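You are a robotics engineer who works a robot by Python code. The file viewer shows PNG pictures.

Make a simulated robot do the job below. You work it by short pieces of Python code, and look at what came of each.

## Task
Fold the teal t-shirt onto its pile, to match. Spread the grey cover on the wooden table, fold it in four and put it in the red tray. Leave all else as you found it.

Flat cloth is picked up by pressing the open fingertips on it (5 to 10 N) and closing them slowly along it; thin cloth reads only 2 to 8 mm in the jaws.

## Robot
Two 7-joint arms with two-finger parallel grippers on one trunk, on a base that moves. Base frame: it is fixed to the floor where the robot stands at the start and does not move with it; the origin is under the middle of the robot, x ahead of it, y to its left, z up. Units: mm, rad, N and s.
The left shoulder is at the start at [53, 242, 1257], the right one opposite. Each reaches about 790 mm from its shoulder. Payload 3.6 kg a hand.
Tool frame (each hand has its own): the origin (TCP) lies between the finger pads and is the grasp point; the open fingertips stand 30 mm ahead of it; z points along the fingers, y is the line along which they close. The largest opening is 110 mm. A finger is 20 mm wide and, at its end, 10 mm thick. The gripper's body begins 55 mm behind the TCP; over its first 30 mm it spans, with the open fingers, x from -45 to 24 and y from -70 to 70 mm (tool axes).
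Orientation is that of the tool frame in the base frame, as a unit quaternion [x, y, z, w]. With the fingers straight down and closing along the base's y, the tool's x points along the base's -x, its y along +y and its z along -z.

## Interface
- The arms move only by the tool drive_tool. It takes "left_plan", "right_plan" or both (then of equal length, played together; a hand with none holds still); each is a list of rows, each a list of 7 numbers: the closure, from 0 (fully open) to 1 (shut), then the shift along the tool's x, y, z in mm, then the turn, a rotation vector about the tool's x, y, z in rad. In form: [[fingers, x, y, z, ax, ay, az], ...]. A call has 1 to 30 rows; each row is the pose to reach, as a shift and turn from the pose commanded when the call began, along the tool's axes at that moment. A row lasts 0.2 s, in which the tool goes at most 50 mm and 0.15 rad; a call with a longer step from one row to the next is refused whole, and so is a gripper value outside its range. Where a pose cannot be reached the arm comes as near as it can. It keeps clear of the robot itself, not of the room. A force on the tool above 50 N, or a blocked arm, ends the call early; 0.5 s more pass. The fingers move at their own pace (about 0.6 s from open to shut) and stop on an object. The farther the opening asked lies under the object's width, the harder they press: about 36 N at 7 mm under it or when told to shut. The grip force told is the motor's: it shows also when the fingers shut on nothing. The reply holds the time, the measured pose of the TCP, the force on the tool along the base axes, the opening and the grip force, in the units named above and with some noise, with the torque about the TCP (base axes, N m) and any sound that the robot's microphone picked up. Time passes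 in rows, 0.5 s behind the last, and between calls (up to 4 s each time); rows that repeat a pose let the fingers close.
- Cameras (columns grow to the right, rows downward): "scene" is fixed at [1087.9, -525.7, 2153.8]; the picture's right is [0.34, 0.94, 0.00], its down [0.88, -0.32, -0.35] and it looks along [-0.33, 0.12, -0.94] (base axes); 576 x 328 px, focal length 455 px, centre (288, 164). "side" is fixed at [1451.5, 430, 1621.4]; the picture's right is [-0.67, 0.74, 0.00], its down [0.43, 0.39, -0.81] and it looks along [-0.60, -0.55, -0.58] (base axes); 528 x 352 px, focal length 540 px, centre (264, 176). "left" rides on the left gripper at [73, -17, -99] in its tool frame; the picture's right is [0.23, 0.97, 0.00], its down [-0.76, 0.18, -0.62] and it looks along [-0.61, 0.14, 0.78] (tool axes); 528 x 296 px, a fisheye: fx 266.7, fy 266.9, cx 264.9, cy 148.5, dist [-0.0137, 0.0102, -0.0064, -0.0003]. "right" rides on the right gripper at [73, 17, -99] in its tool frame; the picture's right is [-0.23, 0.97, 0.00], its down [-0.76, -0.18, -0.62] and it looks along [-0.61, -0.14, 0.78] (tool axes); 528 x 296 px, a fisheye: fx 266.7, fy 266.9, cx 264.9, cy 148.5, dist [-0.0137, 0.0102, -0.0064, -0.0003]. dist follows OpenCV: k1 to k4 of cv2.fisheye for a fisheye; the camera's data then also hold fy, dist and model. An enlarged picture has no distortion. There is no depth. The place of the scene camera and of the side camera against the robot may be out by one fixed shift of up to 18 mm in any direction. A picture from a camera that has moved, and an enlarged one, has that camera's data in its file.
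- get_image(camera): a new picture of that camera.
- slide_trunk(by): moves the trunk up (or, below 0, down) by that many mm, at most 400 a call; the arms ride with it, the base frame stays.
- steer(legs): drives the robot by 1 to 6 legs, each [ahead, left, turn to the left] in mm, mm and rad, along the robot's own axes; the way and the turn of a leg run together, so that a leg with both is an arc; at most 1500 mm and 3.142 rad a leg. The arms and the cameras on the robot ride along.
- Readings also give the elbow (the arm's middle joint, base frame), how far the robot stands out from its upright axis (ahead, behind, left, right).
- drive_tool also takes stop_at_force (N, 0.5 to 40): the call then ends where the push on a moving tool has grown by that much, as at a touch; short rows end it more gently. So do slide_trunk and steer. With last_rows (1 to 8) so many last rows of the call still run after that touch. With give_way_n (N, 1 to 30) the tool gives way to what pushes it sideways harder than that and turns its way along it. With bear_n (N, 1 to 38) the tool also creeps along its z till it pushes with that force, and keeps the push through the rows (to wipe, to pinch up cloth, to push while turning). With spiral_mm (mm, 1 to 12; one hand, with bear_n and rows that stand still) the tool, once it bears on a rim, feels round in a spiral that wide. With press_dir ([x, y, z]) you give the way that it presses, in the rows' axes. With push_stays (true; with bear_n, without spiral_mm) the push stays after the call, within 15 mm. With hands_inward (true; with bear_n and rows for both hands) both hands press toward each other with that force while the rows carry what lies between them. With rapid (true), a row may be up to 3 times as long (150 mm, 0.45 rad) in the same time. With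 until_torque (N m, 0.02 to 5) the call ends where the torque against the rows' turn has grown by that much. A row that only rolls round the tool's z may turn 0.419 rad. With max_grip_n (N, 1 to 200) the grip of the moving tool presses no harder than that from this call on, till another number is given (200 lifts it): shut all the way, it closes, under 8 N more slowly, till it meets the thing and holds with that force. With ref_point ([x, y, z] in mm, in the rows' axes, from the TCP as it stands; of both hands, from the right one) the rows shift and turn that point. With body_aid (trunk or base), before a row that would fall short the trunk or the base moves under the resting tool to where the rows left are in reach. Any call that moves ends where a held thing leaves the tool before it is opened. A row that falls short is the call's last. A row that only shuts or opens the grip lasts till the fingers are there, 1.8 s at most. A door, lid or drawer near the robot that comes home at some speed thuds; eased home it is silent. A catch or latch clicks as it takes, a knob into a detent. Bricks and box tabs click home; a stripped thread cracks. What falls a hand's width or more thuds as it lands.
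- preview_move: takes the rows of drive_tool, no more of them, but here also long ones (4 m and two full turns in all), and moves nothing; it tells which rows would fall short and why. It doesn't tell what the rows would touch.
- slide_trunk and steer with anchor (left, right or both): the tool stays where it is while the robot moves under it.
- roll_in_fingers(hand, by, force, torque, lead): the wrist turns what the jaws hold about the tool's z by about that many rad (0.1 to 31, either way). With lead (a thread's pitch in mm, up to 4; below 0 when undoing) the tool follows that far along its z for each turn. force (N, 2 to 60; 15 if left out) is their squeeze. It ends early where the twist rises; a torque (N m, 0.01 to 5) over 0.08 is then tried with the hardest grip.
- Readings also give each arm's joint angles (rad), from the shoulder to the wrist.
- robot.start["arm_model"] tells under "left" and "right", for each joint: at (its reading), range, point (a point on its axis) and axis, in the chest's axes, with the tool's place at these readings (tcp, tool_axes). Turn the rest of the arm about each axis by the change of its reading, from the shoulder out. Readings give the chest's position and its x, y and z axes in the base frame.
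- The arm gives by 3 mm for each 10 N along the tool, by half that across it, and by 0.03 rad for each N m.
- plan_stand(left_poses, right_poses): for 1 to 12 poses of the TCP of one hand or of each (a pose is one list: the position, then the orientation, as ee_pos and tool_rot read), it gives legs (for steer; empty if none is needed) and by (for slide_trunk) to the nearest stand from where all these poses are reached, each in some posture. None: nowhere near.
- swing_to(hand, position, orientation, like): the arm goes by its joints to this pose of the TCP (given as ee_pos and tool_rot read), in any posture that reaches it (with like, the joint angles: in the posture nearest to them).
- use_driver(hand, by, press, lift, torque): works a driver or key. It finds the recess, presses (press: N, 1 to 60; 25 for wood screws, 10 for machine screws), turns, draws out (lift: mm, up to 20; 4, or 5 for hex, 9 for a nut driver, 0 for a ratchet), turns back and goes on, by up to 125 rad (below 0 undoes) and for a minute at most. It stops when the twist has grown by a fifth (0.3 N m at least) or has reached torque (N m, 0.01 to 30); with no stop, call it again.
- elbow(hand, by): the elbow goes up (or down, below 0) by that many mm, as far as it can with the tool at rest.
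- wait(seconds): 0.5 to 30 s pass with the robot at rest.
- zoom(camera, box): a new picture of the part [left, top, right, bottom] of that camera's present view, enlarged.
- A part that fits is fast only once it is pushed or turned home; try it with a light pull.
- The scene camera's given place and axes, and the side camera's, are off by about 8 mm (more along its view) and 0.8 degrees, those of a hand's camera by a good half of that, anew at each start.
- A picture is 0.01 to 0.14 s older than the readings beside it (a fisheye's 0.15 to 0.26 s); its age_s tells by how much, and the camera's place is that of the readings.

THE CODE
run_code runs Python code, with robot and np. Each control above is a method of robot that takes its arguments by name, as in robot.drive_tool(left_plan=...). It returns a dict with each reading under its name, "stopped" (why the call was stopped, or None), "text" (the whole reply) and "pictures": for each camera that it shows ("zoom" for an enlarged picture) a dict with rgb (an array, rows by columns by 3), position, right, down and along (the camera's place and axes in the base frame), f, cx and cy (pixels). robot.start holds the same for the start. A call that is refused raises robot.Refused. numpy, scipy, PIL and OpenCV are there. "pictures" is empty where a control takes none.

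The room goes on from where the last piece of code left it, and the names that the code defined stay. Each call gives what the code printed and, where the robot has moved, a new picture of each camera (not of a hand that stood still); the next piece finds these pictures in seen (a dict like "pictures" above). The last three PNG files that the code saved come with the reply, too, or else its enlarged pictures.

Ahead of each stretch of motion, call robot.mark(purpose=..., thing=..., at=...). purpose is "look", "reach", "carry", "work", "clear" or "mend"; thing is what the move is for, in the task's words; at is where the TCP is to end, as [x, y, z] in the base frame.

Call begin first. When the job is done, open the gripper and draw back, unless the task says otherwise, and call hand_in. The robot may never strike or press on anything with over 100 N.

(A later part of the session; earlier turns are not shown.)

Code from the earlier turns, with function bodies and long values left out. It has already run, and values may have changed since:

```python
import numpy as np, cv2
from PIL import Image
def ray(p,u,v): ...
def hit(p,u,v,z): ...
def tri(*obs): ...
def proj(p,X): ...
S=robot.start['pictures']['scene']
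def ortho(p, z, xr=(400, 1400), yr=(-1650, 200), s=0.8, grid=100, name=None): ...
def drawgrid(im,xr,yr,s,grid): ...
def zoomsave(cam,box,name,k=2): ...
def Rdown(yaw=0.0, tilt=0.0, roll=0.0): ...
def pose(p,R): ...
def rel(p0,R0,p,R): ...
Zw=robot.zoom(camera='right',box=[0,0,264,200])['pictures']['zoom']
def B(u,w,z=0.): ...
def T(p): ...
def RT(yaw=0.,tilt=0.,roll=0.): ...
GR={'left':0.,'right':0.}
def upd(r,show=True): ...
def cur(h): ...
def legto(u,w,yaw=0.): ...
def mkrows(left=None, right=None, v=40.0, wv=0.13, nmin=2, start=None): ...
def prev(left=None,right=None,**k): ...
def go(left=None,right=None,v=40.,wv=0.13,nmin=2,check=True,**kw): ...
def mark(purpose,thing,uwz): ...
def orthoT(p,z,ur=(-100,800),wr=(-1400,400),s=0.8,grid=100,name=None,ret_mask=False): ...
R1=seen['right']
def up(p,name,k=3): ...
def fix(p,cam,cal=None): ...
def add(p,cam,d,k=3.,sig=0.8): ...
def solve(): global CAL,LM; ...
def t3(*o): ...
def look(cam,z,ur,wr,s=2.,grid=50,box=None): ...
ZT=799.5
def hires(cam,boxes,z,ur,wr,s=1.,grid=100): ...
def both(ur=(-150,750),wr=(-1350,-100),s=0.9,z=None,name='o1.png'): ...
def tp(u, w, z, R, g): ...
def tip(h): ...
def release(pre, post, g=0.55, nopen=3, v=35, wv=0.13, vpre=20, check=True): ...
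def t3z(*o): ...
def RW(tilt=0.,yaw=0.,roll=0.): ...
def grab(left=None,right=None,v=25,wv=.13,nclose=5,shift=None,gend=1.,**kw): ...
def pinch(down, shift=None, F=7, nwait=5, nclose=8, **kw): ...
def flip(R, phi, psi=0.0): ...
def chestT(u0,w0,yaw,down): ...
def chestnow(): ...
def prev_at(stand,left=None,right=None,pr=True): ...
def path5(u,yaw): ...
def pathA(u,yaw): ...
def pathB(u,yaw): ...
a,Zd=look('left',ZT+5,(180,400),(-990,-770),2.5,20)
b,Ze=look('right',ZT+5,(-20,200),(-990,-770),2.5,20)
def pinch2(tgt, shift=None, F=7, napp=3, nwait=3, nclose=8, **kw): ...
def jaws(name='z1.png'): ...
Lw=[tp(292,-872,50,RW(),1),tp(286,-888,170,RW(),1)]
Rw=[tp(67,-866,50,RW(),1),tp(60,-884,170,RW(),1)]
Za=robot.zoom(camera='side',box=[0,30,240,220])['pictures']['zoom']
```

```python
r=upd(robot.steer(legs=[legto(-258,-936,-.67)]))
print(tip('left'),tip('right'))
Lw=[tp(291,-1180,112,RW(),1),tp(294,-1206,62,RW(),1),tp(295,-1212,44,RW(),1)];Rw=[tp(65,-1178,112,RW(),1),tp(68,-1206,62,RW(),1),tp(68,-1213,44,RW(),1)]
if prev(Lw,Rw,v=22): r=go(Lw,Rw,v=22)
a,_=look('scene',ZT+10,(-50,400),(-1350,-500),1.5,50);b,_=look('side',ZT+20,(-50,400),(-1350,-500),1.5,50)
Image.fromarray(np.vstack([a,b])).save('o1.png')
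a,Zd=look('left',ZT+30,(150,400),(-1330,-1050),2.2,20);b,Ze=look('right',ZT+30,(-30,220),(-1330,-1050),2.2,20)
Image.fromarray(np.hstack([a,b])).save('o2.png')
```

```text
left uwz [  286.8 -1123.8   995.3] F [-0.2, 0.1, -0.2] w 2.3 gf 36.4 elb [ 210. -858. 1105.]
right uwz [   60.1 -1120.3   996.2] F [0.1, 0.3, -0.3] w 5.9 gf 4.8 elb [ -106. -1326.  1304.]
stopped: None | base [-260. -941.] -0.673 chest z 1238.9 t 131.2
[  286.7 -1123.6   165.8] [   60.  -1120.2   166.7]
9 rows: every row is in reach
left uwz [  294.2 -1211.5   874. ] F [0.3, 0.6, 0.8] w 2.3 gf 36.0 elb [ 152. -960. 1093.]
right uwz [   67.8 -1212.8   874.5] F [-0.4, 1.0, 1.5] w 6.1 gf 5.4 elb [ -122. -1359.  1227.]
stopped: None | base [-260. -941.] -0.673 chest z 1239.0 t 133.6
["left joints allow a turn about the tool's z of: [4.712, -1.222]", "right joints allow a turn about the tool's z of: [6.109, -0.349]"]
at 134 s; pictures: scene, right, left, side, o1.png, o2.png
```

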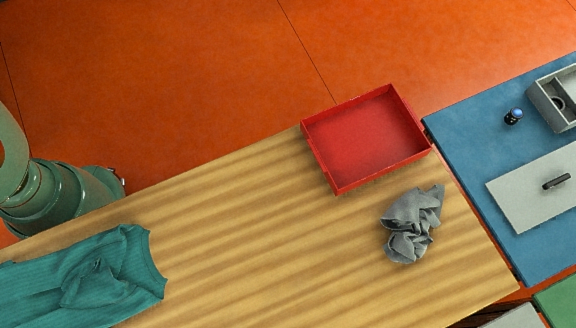

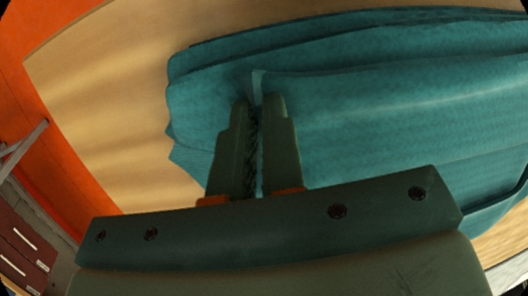

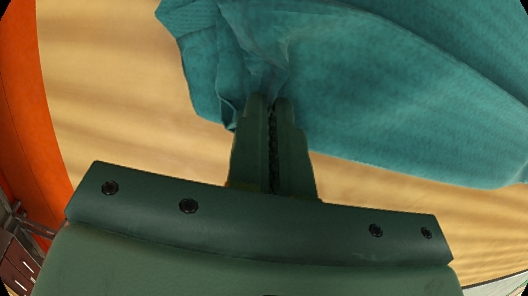

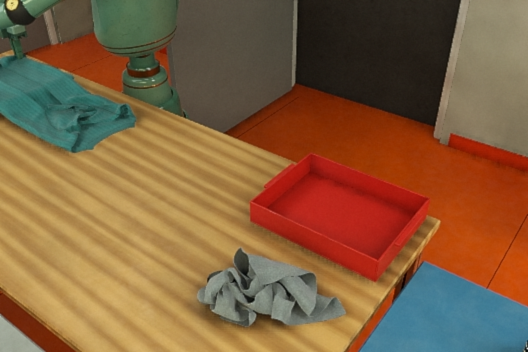

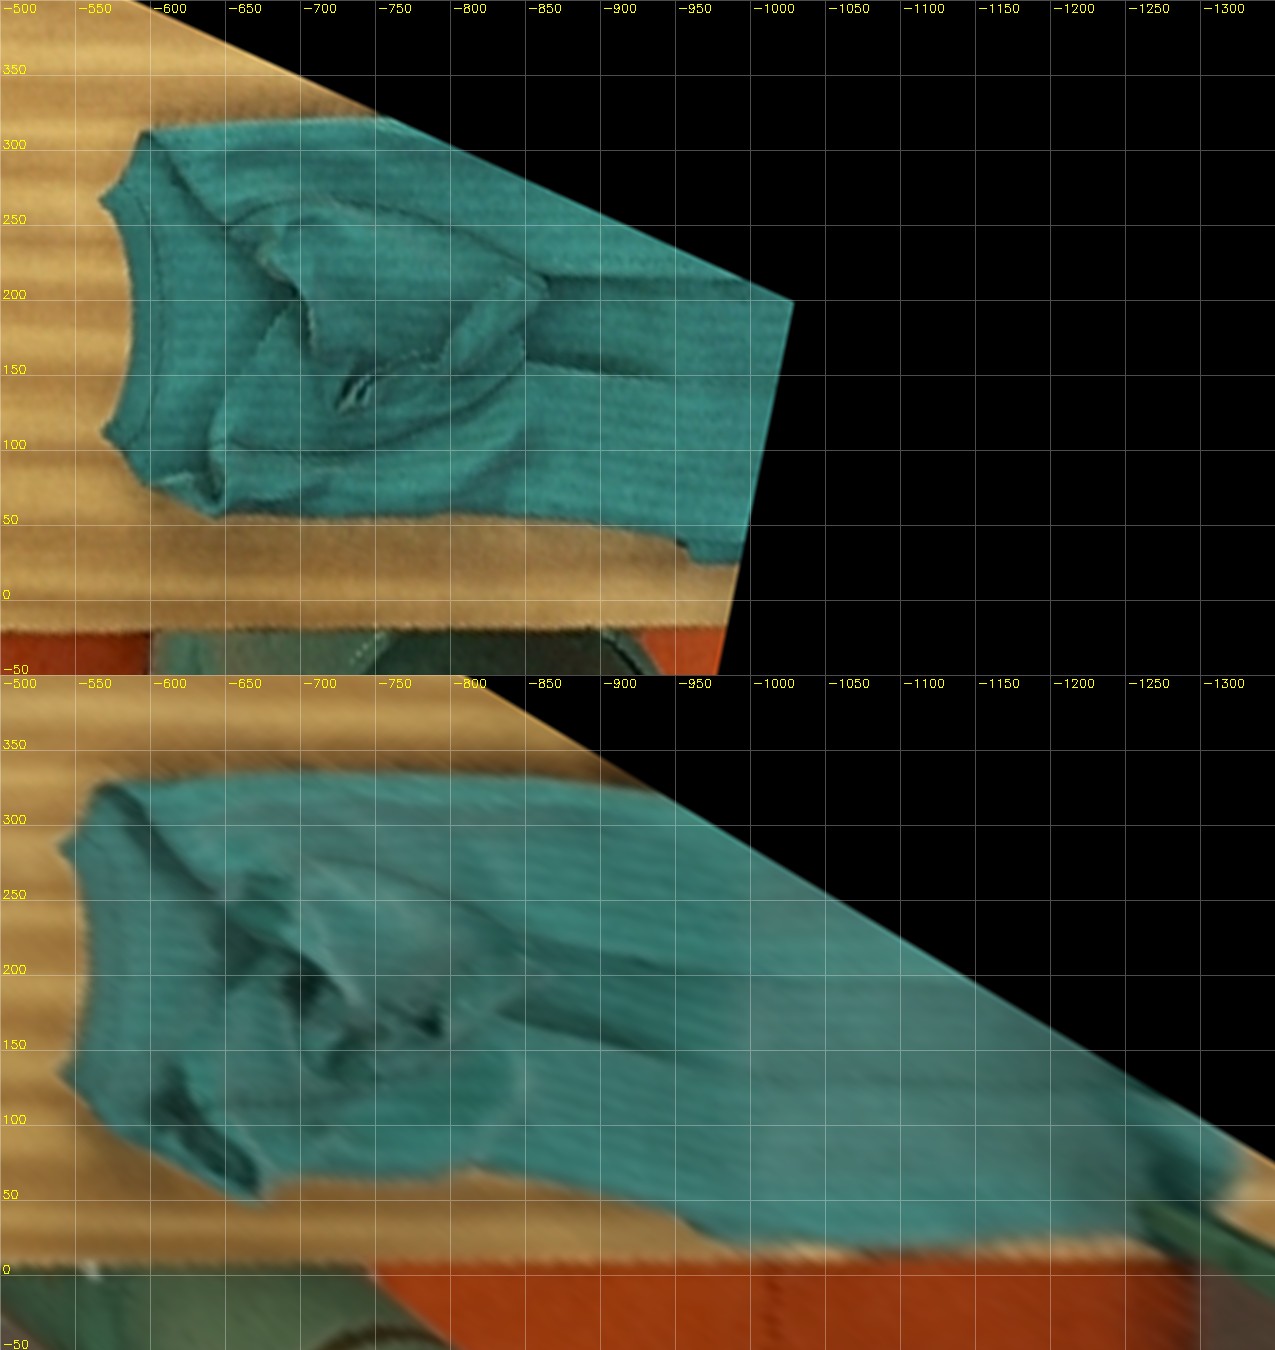

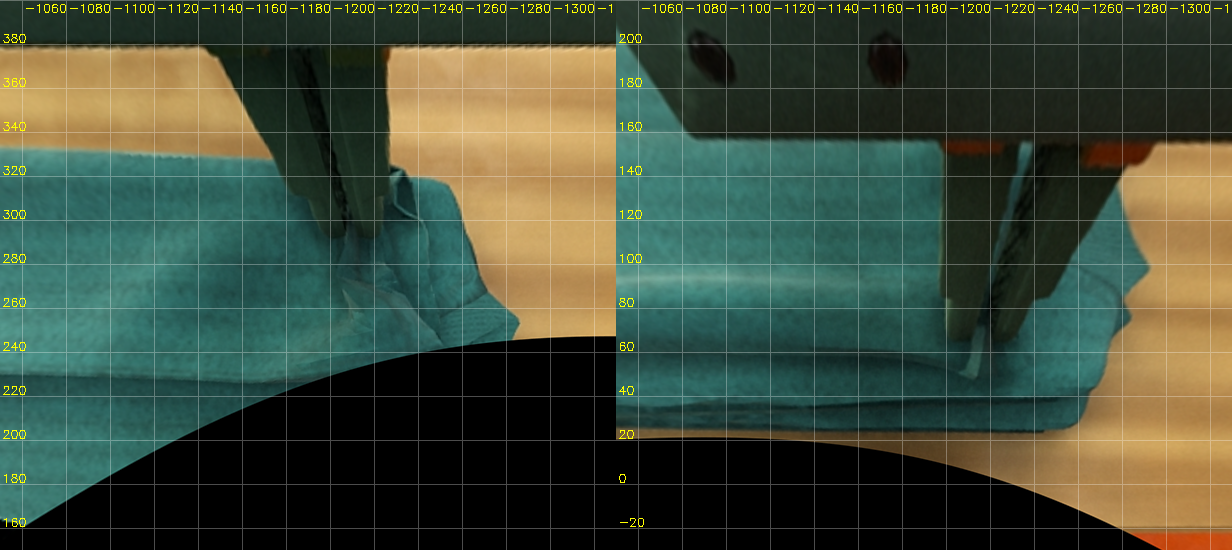

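```python
def unpinch(move,shift,g=.62,F=3,napp=2,nwait=4,nopen=6):
    plans={}
    for h in move:
        Ri=cur(h)[1].inv();vec=lambda d:Ri.apply(B(*d)-B(0,0,0));d=vec(move[h]);s=vec(shift[h]);rows=[]
        for i in range(napp+nwait): rows.append([1.]+list(d*min(1,(i+1)/napp))+[0,0,0])
        for i in range(1,nopen+1):
            a=i/nopen;rows.append([.95+(g-.95)*a]+list(d+s*a)+[0,0,0])
        plans[h+'_plan']=rows
    r=robot.drive_tool(**plans,bear_n=F)
    for h in move: GR[h]=g
    return upd(r)
mark('carry','teal t-shirt',tp(286,-1230,34,RW(),.6)[0])
r=unpinch({'left':(-8,-4,-4),'right':(-8,-4,-4)},{'left':(0,-14,0),'right':(0,-16,0)},F=3)
print(tip('left'),tip('right'));jaws()
```

```text
left uwz [  286.2 -1229.8   871.6] F [0.0, 0.9, 2.1] w 42.2 gf 0.1 elb [ 140. -984. 1107.]
right uwz [   59.4 -1232.2   871.6] F [-0.3, 2.1, 2.3] w 42.4 gf 1.0 elb [ -133. -1374.  1227.]
stopped: None | base [-260. -941.] -0.673 chest z 1238.9 t 136.6
["left joints allow a turn about the tool's z of: [4.538, -1.396]", "right joints allow a turn about the tool's z of: [6.283, -0.349]"]
[  286.3 -1229.7    42.1] [   59.5 -1232.1    42.1]
at 137 s; pictures: scene, right, left, side, z1.png
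```

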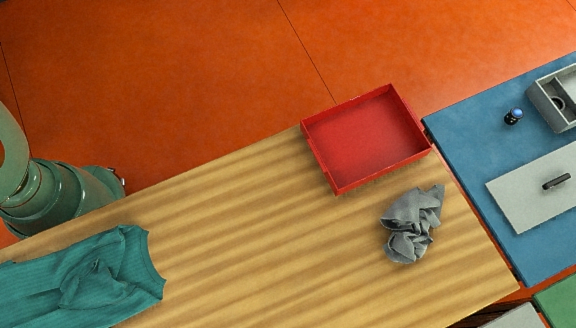

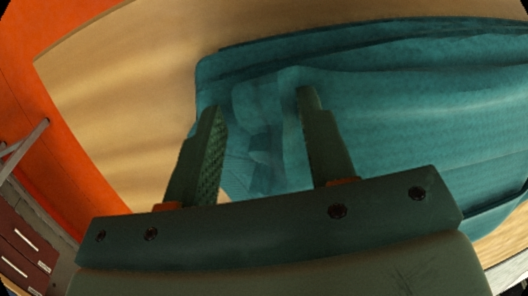

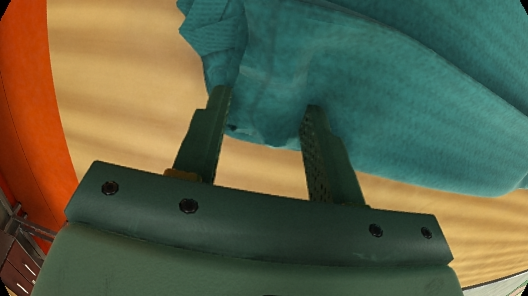

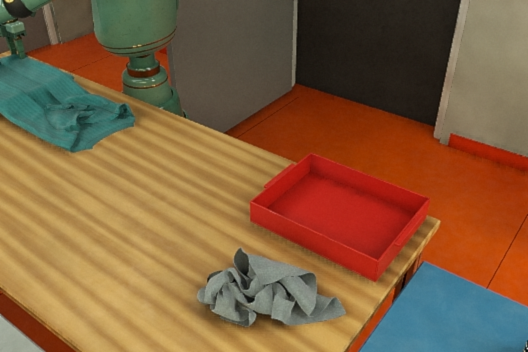

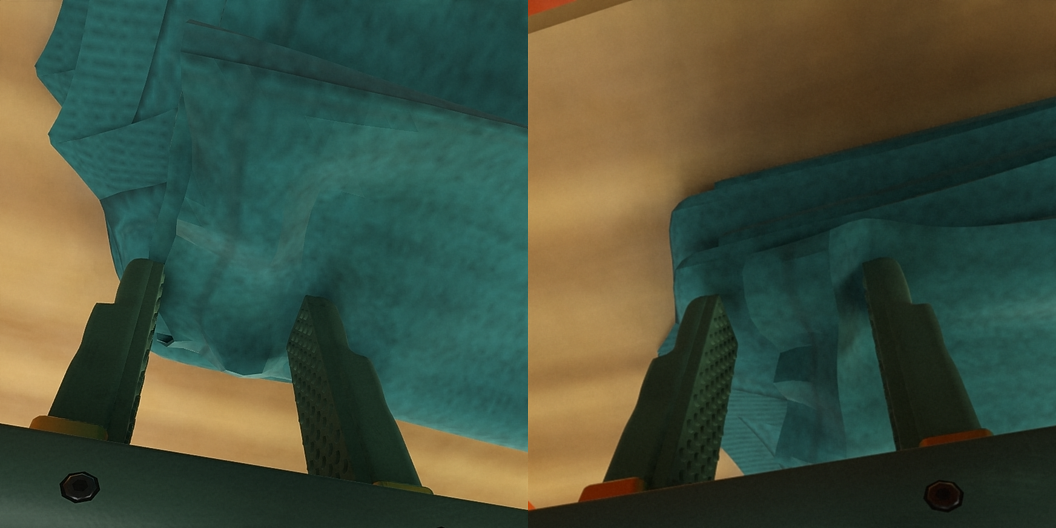

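```python
Lw=[tp(286,-1228,85,RW(),.62),tp(285,-1170,150,RW(),.75)];Rw=[tp(60,-1230,85,RW(),.62),tp(80,-1170,150,RW(),.75)]
mark('clear','teal t-shirt',Lw[-1][0])
r=go(Lw,Rw,v=32)
a,Ze=look('right',ZT+42,(-20,380),(-1330,-780),2.2,50,box=[60,0,528,200]);Image.fromarray(a).save('o1.png')
a,Zs=look('scene',ZT+2,(0,380),(-900,-520),2.6,20,box=[40,205,190,328]);Image.fromarray(a).save('o2.png')
def RU(roll,yaw=0.): return RW(0,yaw,roll)   # roll>0: fingers point toward +w
def p6a(u): return [tp(u,-600,100,RU(0),.7),tp(u,-600,0,RU(0),.7),tp(u,-650,140,RU(0),1),tp(u,-780,285,RU(.15),1)]
def p6b(u,ro): return [tp(u,-1100,285,RU(.25),1),tp(u,-1200,170,RU(ro*.8),1),tp(u,-1242,70,RU(ro),1)]
for wa in(-420,-450,-480): prev_at((-260,wa,-.67,20),p6a(283),p6a(95))
for wb,ro in((-1000,.6),(-1000,.75),(-1040,.75),(-1040,.9)): prev_at((-260,wb,-.67,20),p6b(275,ro),p6b(87,ro))
```

```text
left uwz [  285.5 -1169.3   978.2] F [0.1, -0.2, -0.1] w 27.5 gf 0.0 elb [ 185. -907. 1092.]
right uwz [   80.6 -1170.2   978.5] F [0.0, 0.0, 0.1] w 27.3 gf 0.0 elb [ -114. -1342.  1294.]
stopped: None | base [-260. -941.] -0.673 chest z 1238.9 t 138.4
["left joints allow a turn about the tool's z of: [5.236, -0.873]", "right joints allow a turn about the tool's z of: [6.109, -0.349]"]
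(-260, -420, -0.67, 20) left hand would fall short: row 4 (row 4: the arm is stretched; short by 62.0 mm and 0.052 rad; no clear posture reaches the last pose from here; it does with the base 100.0 mm ahead and 0.0 to the left; it does with the tool turned by [-0.332, -0.401, -0.052] rad about the base axes; with body_aid the robot looks for a place fr
(-260, -450, -0.67, 20) left hand would fall short: row 4 (row 4: the arm is stretched; short by 28.0 mm and 0.017 rad; no clear posture reaches the last pose from here; it does with the base 100.0 mm ahead and 0.0 to the left; it does with the tool turned by [-0.524, -0.035, 0.0] rad about the base axes; with body_aid the robot looks for a place from 
(-260, -480, -0.67, 20) right hand would fall short: row 4 (row 4: joint 7 at its end ; short by 37.0 mm and 0.035 rad; another posture of the arm reaches the last pose; )
(-260, -1000, -0.67, 20) left hand would fall short: row 3 (row 3: the arm is stretched; short by 60.0 mm and 0.052 rad; the last pose is in reach with the trunk moved by -200.0 mm; )
right hand would fall short: row 3 (row 3: joint 7 at its end ; short by 85
(-260, -1000, -0.67, 20) left hand would fall short: row 3 (row 3: the arm is stretched; short by 94.0 mm and 0.122 rad; the last pose is in reach with the trunk moved by -250.0 mm; )
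right hand would fall short: row 2, 3 (row 2: joint 7 at its end ; short by
(-260, -1040, -0.67, 20) left hand would fall short: row 3 (row 3: the arm is stretched; short by 49.0 mm and 0.07 rad; the last pose is in reach with the trunk moved by -200.0 mm; )
right hand would fall short: row 3 (row 3: joint 7 at its end ; short by 86.
(-260, -1040, -0.67, 20) left hand would fall short: row 3 (row 3: the arm is stretched; short by 77.0 mm and 0.122 rad; the last pose is in reach with the trunk moved by -200.0 mm; )
right hand would fall short: row 2, 3 (row 2: joint 7 at its end ; short by
at 138 s; pictures: scene, right, left, side, o1.png, o2.png
```

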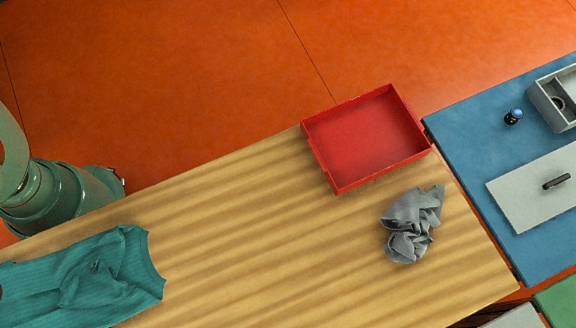

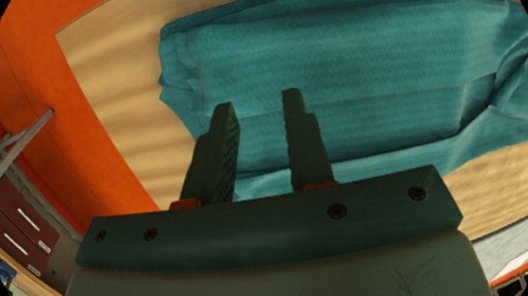

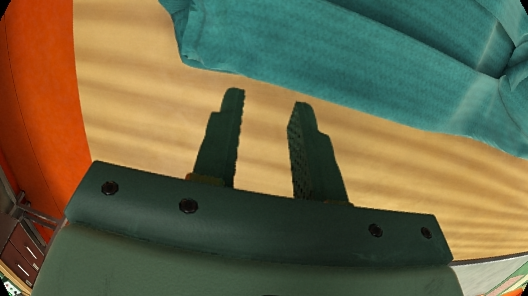

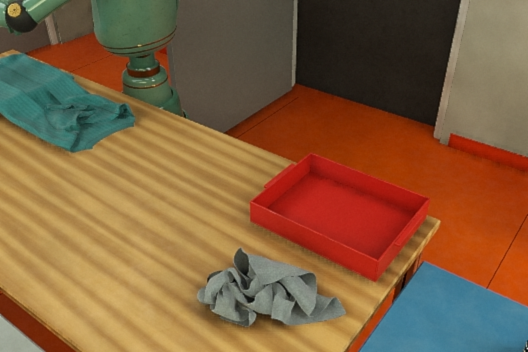

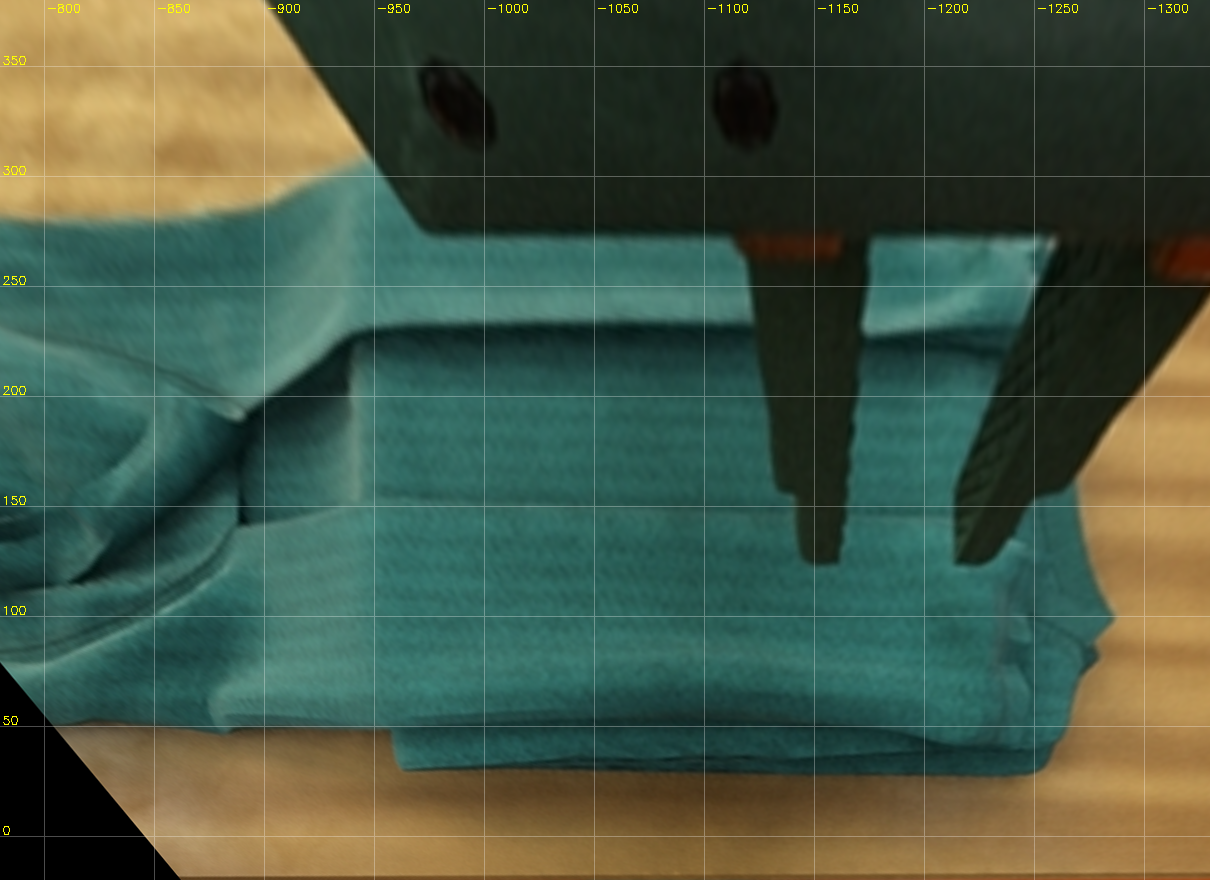

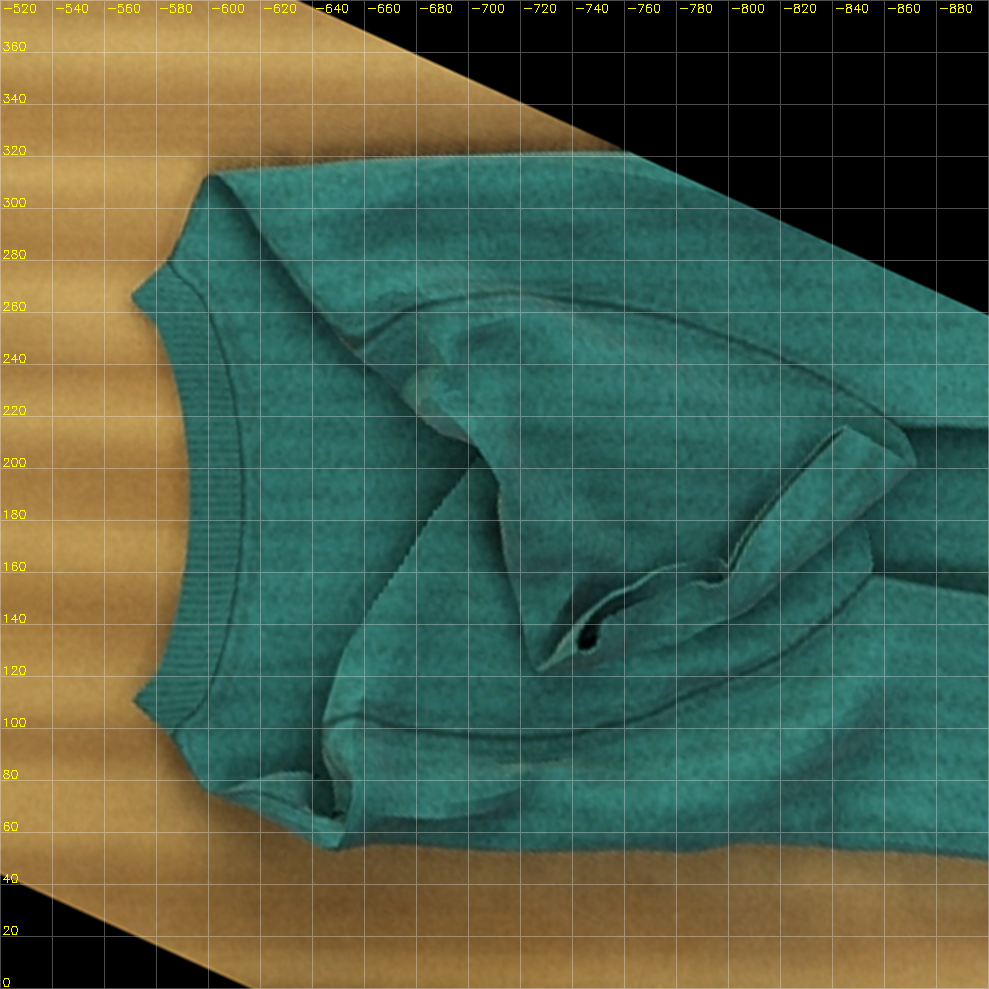

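```python
def p6a(u,y=0): return [tp(u,-600,100,RU(0,y),.7),tp(u,-600,0,RU(0,y),.7),tp(u,-650,140,RU(0,y),1),tp(u,-760,270,RU(.1,y),1)]
def p6b(u,ro,y=0): return [tp(u,-1120,270,RU(.15,y),1),tp(u,-1170,210,RU(ro*.55,y),1),tp(u,-1215,140,RU(ro*.85,y),1),tp(u,-1242,70,RU(ro,y),1),tp(u,-1280,130,RU(ro*.8,y),1)]
good=[]
for th,u0 in((-.2,-275),(-.35,-260),(-.5,-250)):
  for wb in(-1100,-1170,-1240):
    for dn in(20,120):
      for ro in(.75,.55):
        if prev_at((u0,wb,th,dn),p6b(275,ro),p6b(87,ro),pr=(ro==.55 and dn==120)): good.append((u0,wb,th,dn,ro));break
print(good)
```

```text
(-275, -1100, -0.2, 120) left hand would fall short: row 4, 5 (row 4: joint 2 at its end ; short by 68.0 mm and 0.07 rad; no clear posture reaches the last pose from here; it does with the base 71.0 mm ahead and -71.0 to the left and the trunk moved by -150.0; with body_aid the robot looks for a place from which the rows are in rea
(-275, -1170, -0.2, 120) every row is in reach
(-260, -1100, -0.35, 120) every row is in reach
(-250, -1240, -0.5, 120) right hand would fall short: row 1, 2 (row 1: joint 2 at its end ; short by 79.0 mm and 0.052 rad; another posture of the arm reaches the last pose; )
[(-275, -1170, -0.2, 120, 0.55), (-275, -1240, -0.2, 20, 0.55), (-275, -1240, -0.2, 120, 0.75), (-260, -1100, -0.35, 120, 0.55), (-260, -1170, -0.35, 20, 0.55), (-260, -1170, -0.35, 120, 0.75), (-260, -1240, -0.35, 120, 0.75), (-250, -1100, -0.5, 20, 0.55), (-250, -1100, -0.5, 120, 0.75), (-250, -1170, -0.5, 20, 0.75), (-250, -1170, -0.5, 120, 0.75)]
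at 138 s; pictures: scene, side
```

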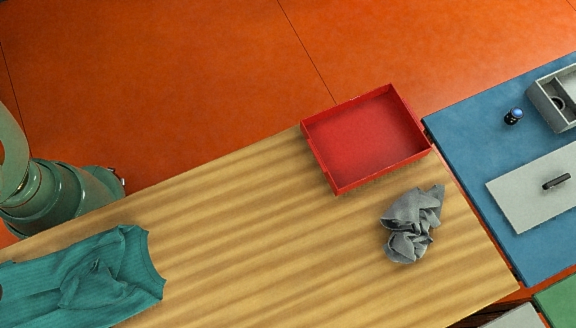

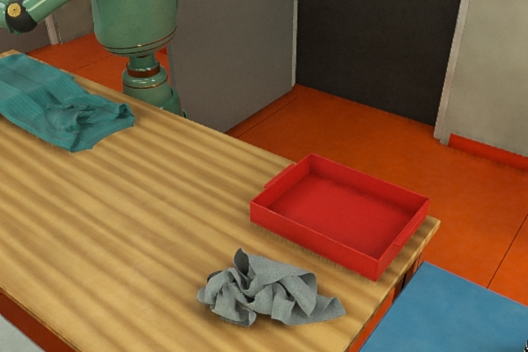

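```python
print('partition',T(hit(fix(S,'scene'),50/3,537/3,0)).round(),T(hit(fix(Zw,'right'),187/2,551/2,0)).round(),'leg',T(hit(fix(R1,'right'),432/3,97/3,0)).round(),T(hit(fix(Zw,'right'),468/2,862/2,0)).round())
def p6a(u,y=0): return [tp(u,-610,100,RU(0,y),.7),tp(u,-612,0,RU(0,y),.7),tp(u,-650,150,RU(0,y),1),tp(u,-765,288,RU(.1,y),1)]
for wa in(-520,-570,-620): prev_at((-250,wa,-.5,20),p6a(285),p6a(92))
def p6b(u,ro,y=0): return [tp(u,-1120,288,RU(.15,y),1),tp(u,-1175,225,RU(ro*.55,y),1),tp(u,-1220,145,RU(ro*.85,y),1),tp(u,-1242,70,RU(ro,y),1),tp(u,-1280,130,RU(ro*.8,y),1)]
for wb in(-1130,-1170): prev_at((-250,wb,-.5,20),p6b(277,.75),p6b(84,.75))
```

```text
partition [ -680. -1237.     0.] [ -682. -1239.     0.] leg [   17. -1374.     0.] [   21. -1376.     0.]
(-250, -520, -0.5, 20) every row is in reach
(-250, -570, -0.5, 20) every row is in reach
(-250, -620, -0.5, 20) every row is in reach
(-250, -1130, -0.5, 20) left hand would fall short: row 4 (row 4: the arm is stretched; short by 6.0 mm and 0.0 rad; another posture of the arm reaches the last pose; )
(-250, -1170, -0.5, 20) every row is in reach
at 138 s; pictures: scene, side
```

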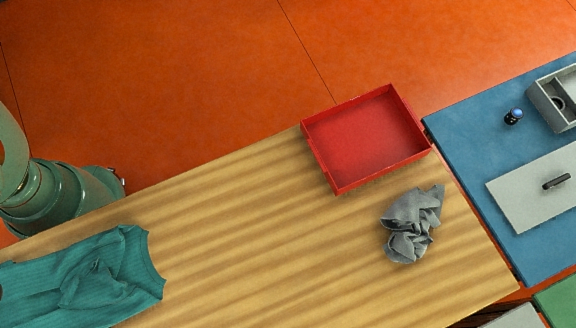

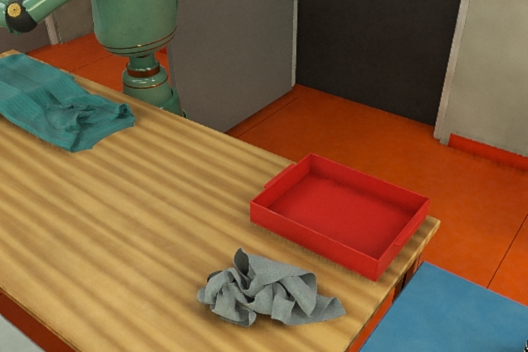

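```python
mark('reach','teal t-shirt',tp(285,-612,36,RU(-.06),.73)[0])
r=upd(robot.steer(legs=[legto(-250,-530,-.5)]))
Lw=[tp(290,-620,95,RU(-.04),.73),tp(285,-612,36,RU(-.06),.73)];Rw=[tp(98,-630,95,RU(0),.73),tp(92,-613,36,RU(0),.73)]
if prev(Lw,Rw): r=go(Lw,Rw,v=35)
a,Zd=look('left',ZT+1,(190,390),(-720,-520),2.8,20);b,Ze=look('right',ZT+1,(0,200),(-720,-520),2.8,20)
Image.fromarray(np.hstack([a,b])).save('o1.png');print(tip('left'),tip('right'))
```

```text
left uwz [ 325.  -657.   978.3] F [0.1, -0.1, 0.0] w 27.5 gf 0.0 elb [ 180. -417. 1093.]
right uwz [ 123.1 -694.   978.6] F [0.1, -0.2, -0.1] w 27.3 gf 0.0 elb [ -39. -898. 1294.]
stopped: None | base [-255. -527.] -0.499 chest z 1239.1 t 142.0
5 rows: every row is in reach
left uwz [ 285.  -610.4  865.3] F [-0.2, -0.1, 0.1] w 30.7 gf 0.0 elb [ 134. -356. 1015.]
right uwz [  92.  -612.9  865.1] F [-0.3, 0.1, 0.2] w 30.2 gf 0.0 elb [ -13. -832. 1212.]
stopped: None | base [-255. -527.] -0.499 chest z 1238.9 t 143.7
["left joints allow a turn about the tool's z of: [4.712, -1.396]", "right joints allow a turn about the tool's z of: [5.76, -0.698]"]
[ 284.9 -612.    35.8] [  91.9 -612.9   35.6]
at 144 s; pictures: scene, right, left, side, o1.png
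```

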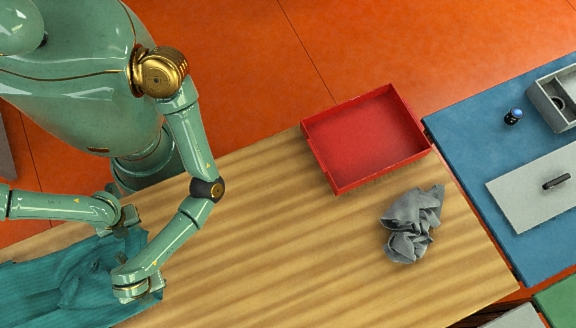

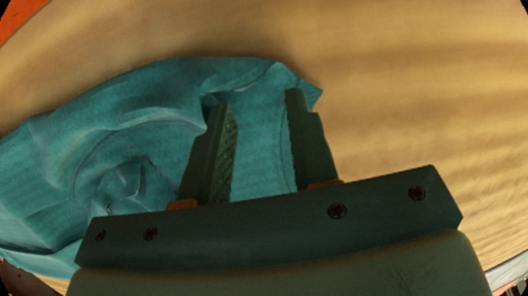

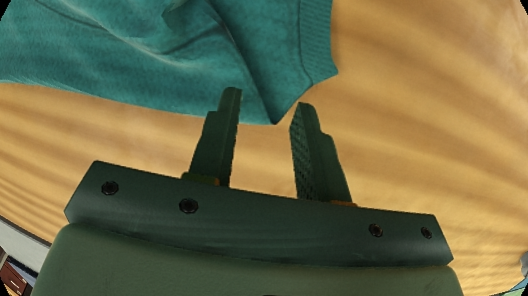

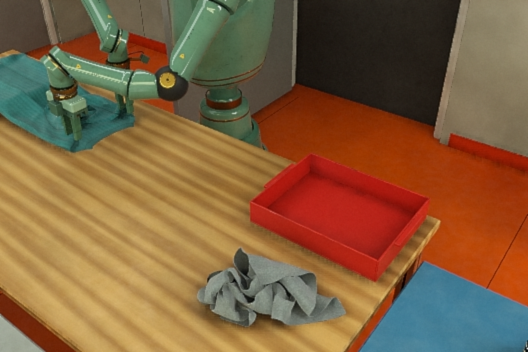

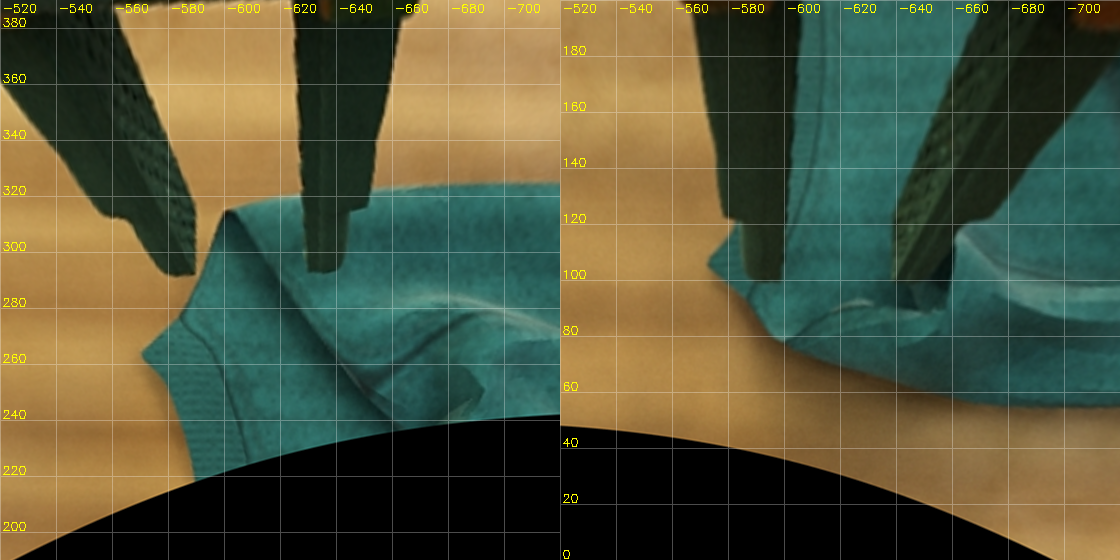

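```python
mark('work','teal t-shirt',tp(284,-625,1,RU(-.06),1)[0])
r=pinch2({'left':(283,-611,7),'right':(95,-611,7)},{'left':(0,-12,0),'right':(0,-12,0)},F=8,nclose=7)
print(tip('left'),tip('right'));jaws()
```

```text
left uwz [ 283.2 -621.   830. ] F [0.2, 1.3, 6.9] w 0.0 gf 0.8 elb [ 125. -367. 1008.]
right uwz [  94.8 -621.5  829.7] F [-0.9, 2.5, 9.0] w 0.0 gf 1.6 elb [ -17. -833. 1187.]
stopped: None | base [-255. -527.] -0.499 chest z 1239.0 t 146.7
["left joints allow a turn about the tool's z of: [4.712, -1.745]", "right joints allow a turn about the tool's z of: [5.76, -0.698]"]
[ 2.834e+02 -6.229e+02  6.000e-01] [ 9.500e+01 -6.213e+02  2.000e-01]
at 147 s; pictures: scene, right, left, side, z1.png
```

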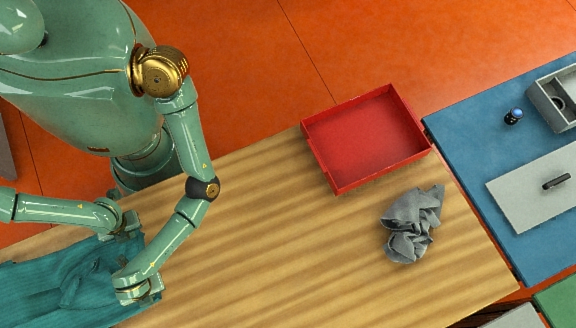

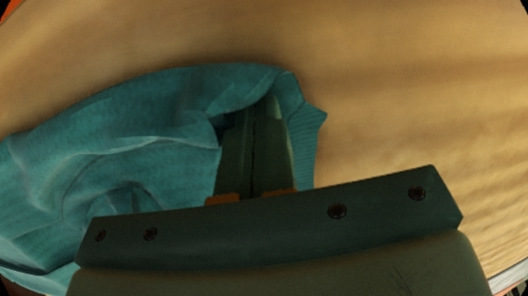

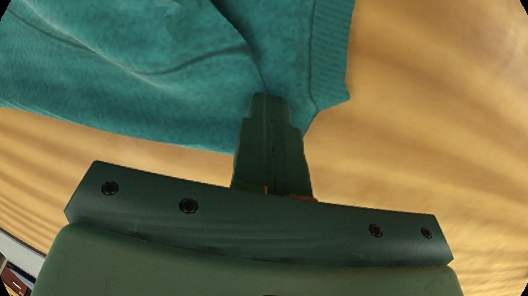

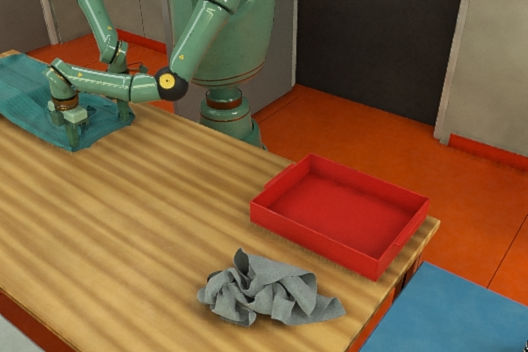

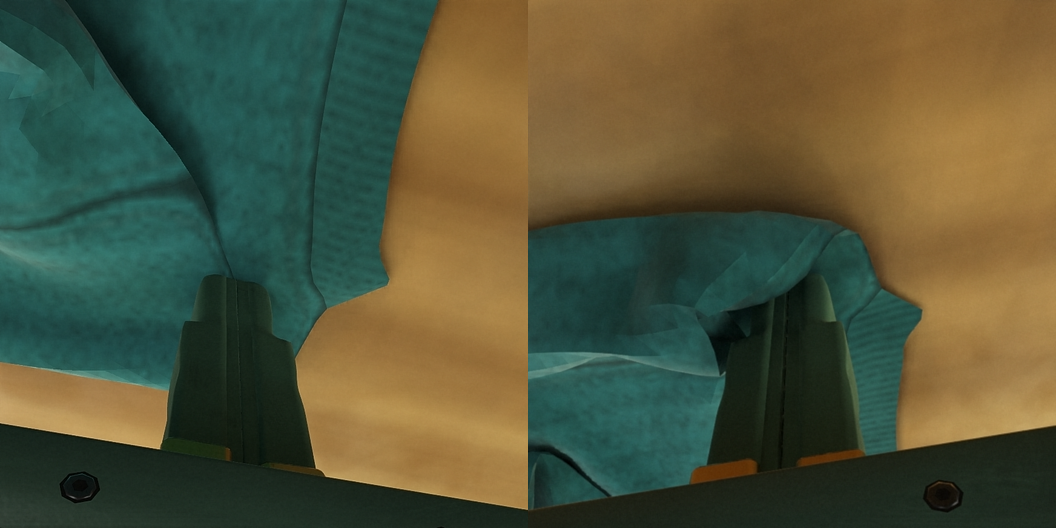

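```python
a,Zd=look('left',ZT+1,(170,370),(-720,-520),2.8,20,box=[100,0,440,190]);b,Ze=look('right',ZT+1,(20,220),(-720,-520),2.8,20,box=[100,0,440,190])
Image.fromarray(np.hstack([a,b])).save('o1.png')
Za=robot.zoom(camera='side',box=[30,95,150,170])['pictures']['zoom'];up(Za,'z1.png',2.3)
```

```text
at 147 s; pictures: o1.png, z1.png
```

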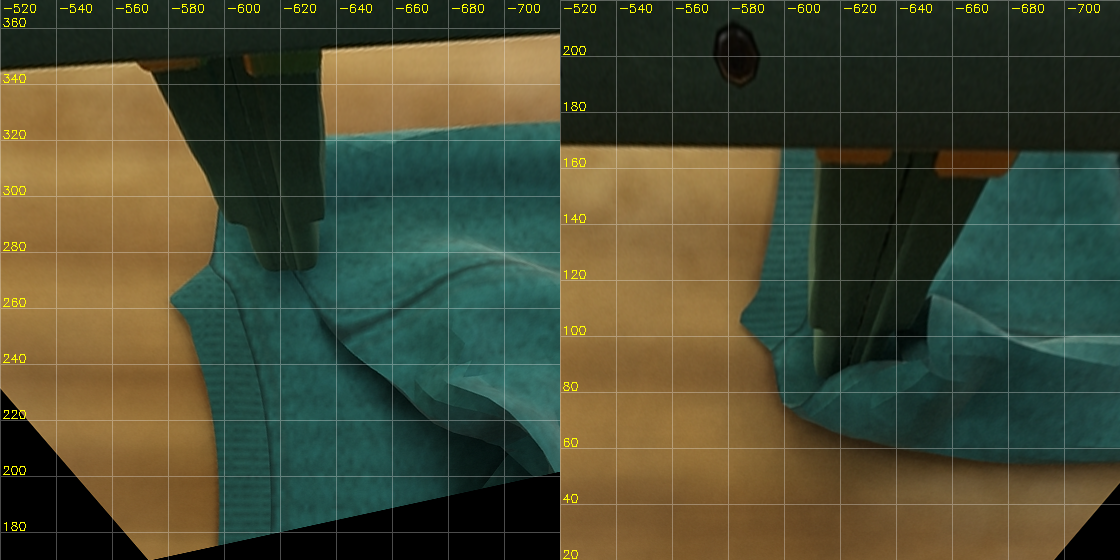

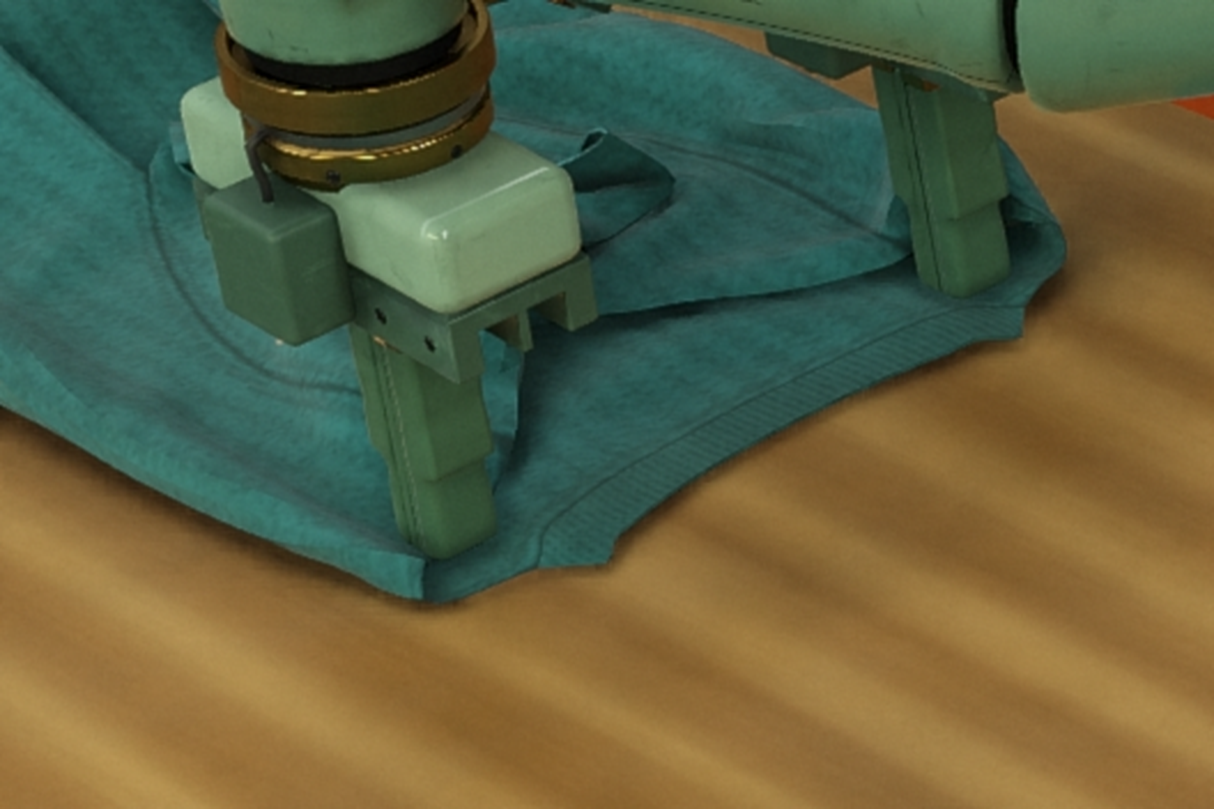

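```python
mark('mend','teal t-shirt',tp(284,-640,1,RU(-.04),1)[0])
r=go([tp(283,-623,14,RU(-.05),1),tp(284,-626,26,RU(-.04),.7),tp(285,-627,24,RU(-.04),.58)],[tp(95,-622,16,RU(-.01),1),tp(96,-625,34,RU(-.03),.7),tp(96,-626,32,RU(-.04),.58)],v=10,nmin=5)
r=pinch2({'left':(285,-627,7),'right':(96,-626,7)},{'left':(0,-16,0),'right':(0,-16,0)},F=8,nclose=9)
print(tip('left'),tip('right'));jaws()
```

```text
left uwz [ 284.4 -626.7  851.3] F [-0.2, -0.1, -0.1] w 46.0 gf 0.0 elb [ 132. -376. 1015.]
right uwz [  96.4 -626.1  859.1] F [0.0, 0.1, 0.0] w 46.0 gf 0.0 elb [ -14. -836. 1203.]
stopped: None | base [-255. -527.] -0.499 chest z 1238.0 t 148.3
["left joints allow a turn about the tool's z of: [4.712, -1.222]", "right joints allow a turn about the tool's z of: [5.76, -0.698]"]
left uwz [ 285.2 -641.8  830.8] F [0.2, 1.7, 8.5] w 6.7 gf 20.3 elb [ 128. -392. 1014.]
right uwz [  96.2 -639.5  830.5] F [0.5, 1.9, 6.4] w 5.9 gf 5.1 elb [ -17. -840. 1186.]
stopped: None | base [-255. -527.] -0.499 chest z 1238.3 t 151.7
["left joints allow a turn about the tool's z of: [4.712, -1.745]", "right joints allow a turn about the tool's z of: [5.76, -0.698]"]
[ 285.1 -643.     1.3] [  96.1 -640.9    1. ]
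at 152 s; pictures: scene, right, left, side, z1.png
```

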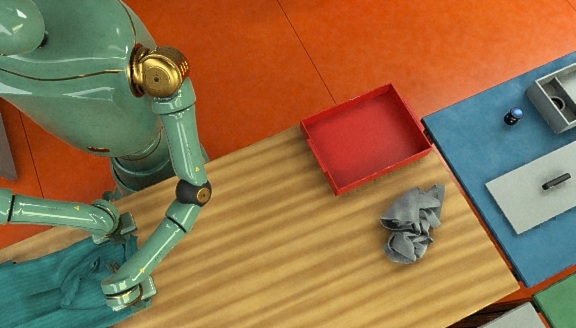

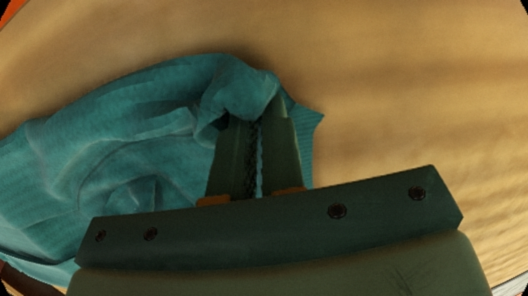

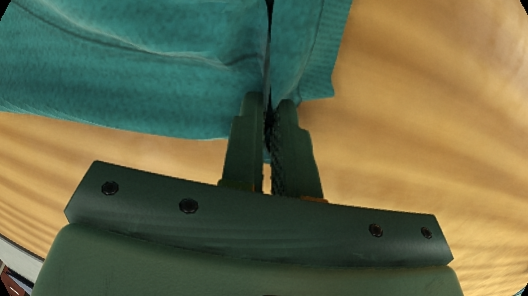

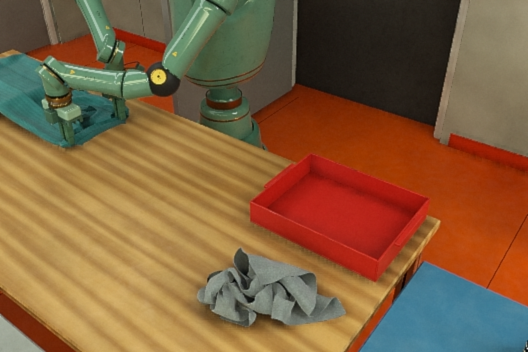

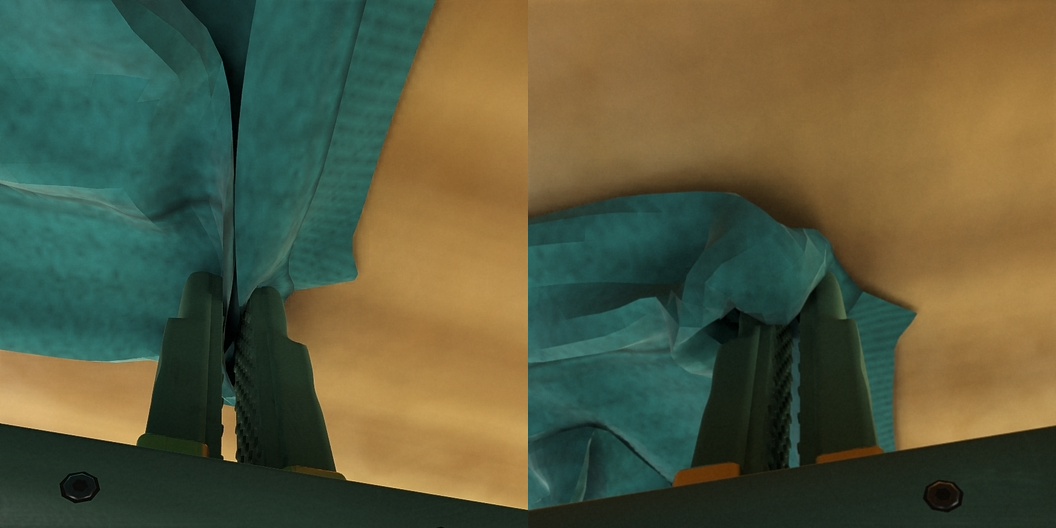

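```python
Lw=[tp(284,-652,70,RU(-.02),1),tp(282,-698,180,RU(.04),1),tp(279,-785,276,RU(.12),1)]
Rw=[tp(95,-650,70,RU(-.02),1),tp(93,-697,180,RU(.04),1),tp(90,-785,276,RU(.12),1)]
mark('work','teal t-shirt',tp(277,-1220,70,RU(.75),1)[0])
r=go(Lw,Rw,v=30)
Za=robot.zoom(camera='side',box=[0,0,200,170])['pictures']['zoom'];up(Za,'z1.png',2.3);jaws('z2.png')
```

```text
left uwz [ 279.4 -790.4 1101.4] F [-0.8, -0.7, -0.4] w 6.7 gf 19.3 elb [ 126. -571. 1248.]
right uwz [  90.2 -791.1 1102.1] F [0.7, 0.1, -0.4] w 3.4 gf 35.6 elb [-132. -991. 1349.]
stopped: None | base [-255. -527.] -0.499 chest z 1239.1 t 155.1
["left joints allow a turn about the tool's z of: [5.061, -1.047]", "right joints allow a turn about the tool's z of: [5.76, -0.175]"]
at 155 s; pictures: scene, right, left, side, z1.png, z2.png
```

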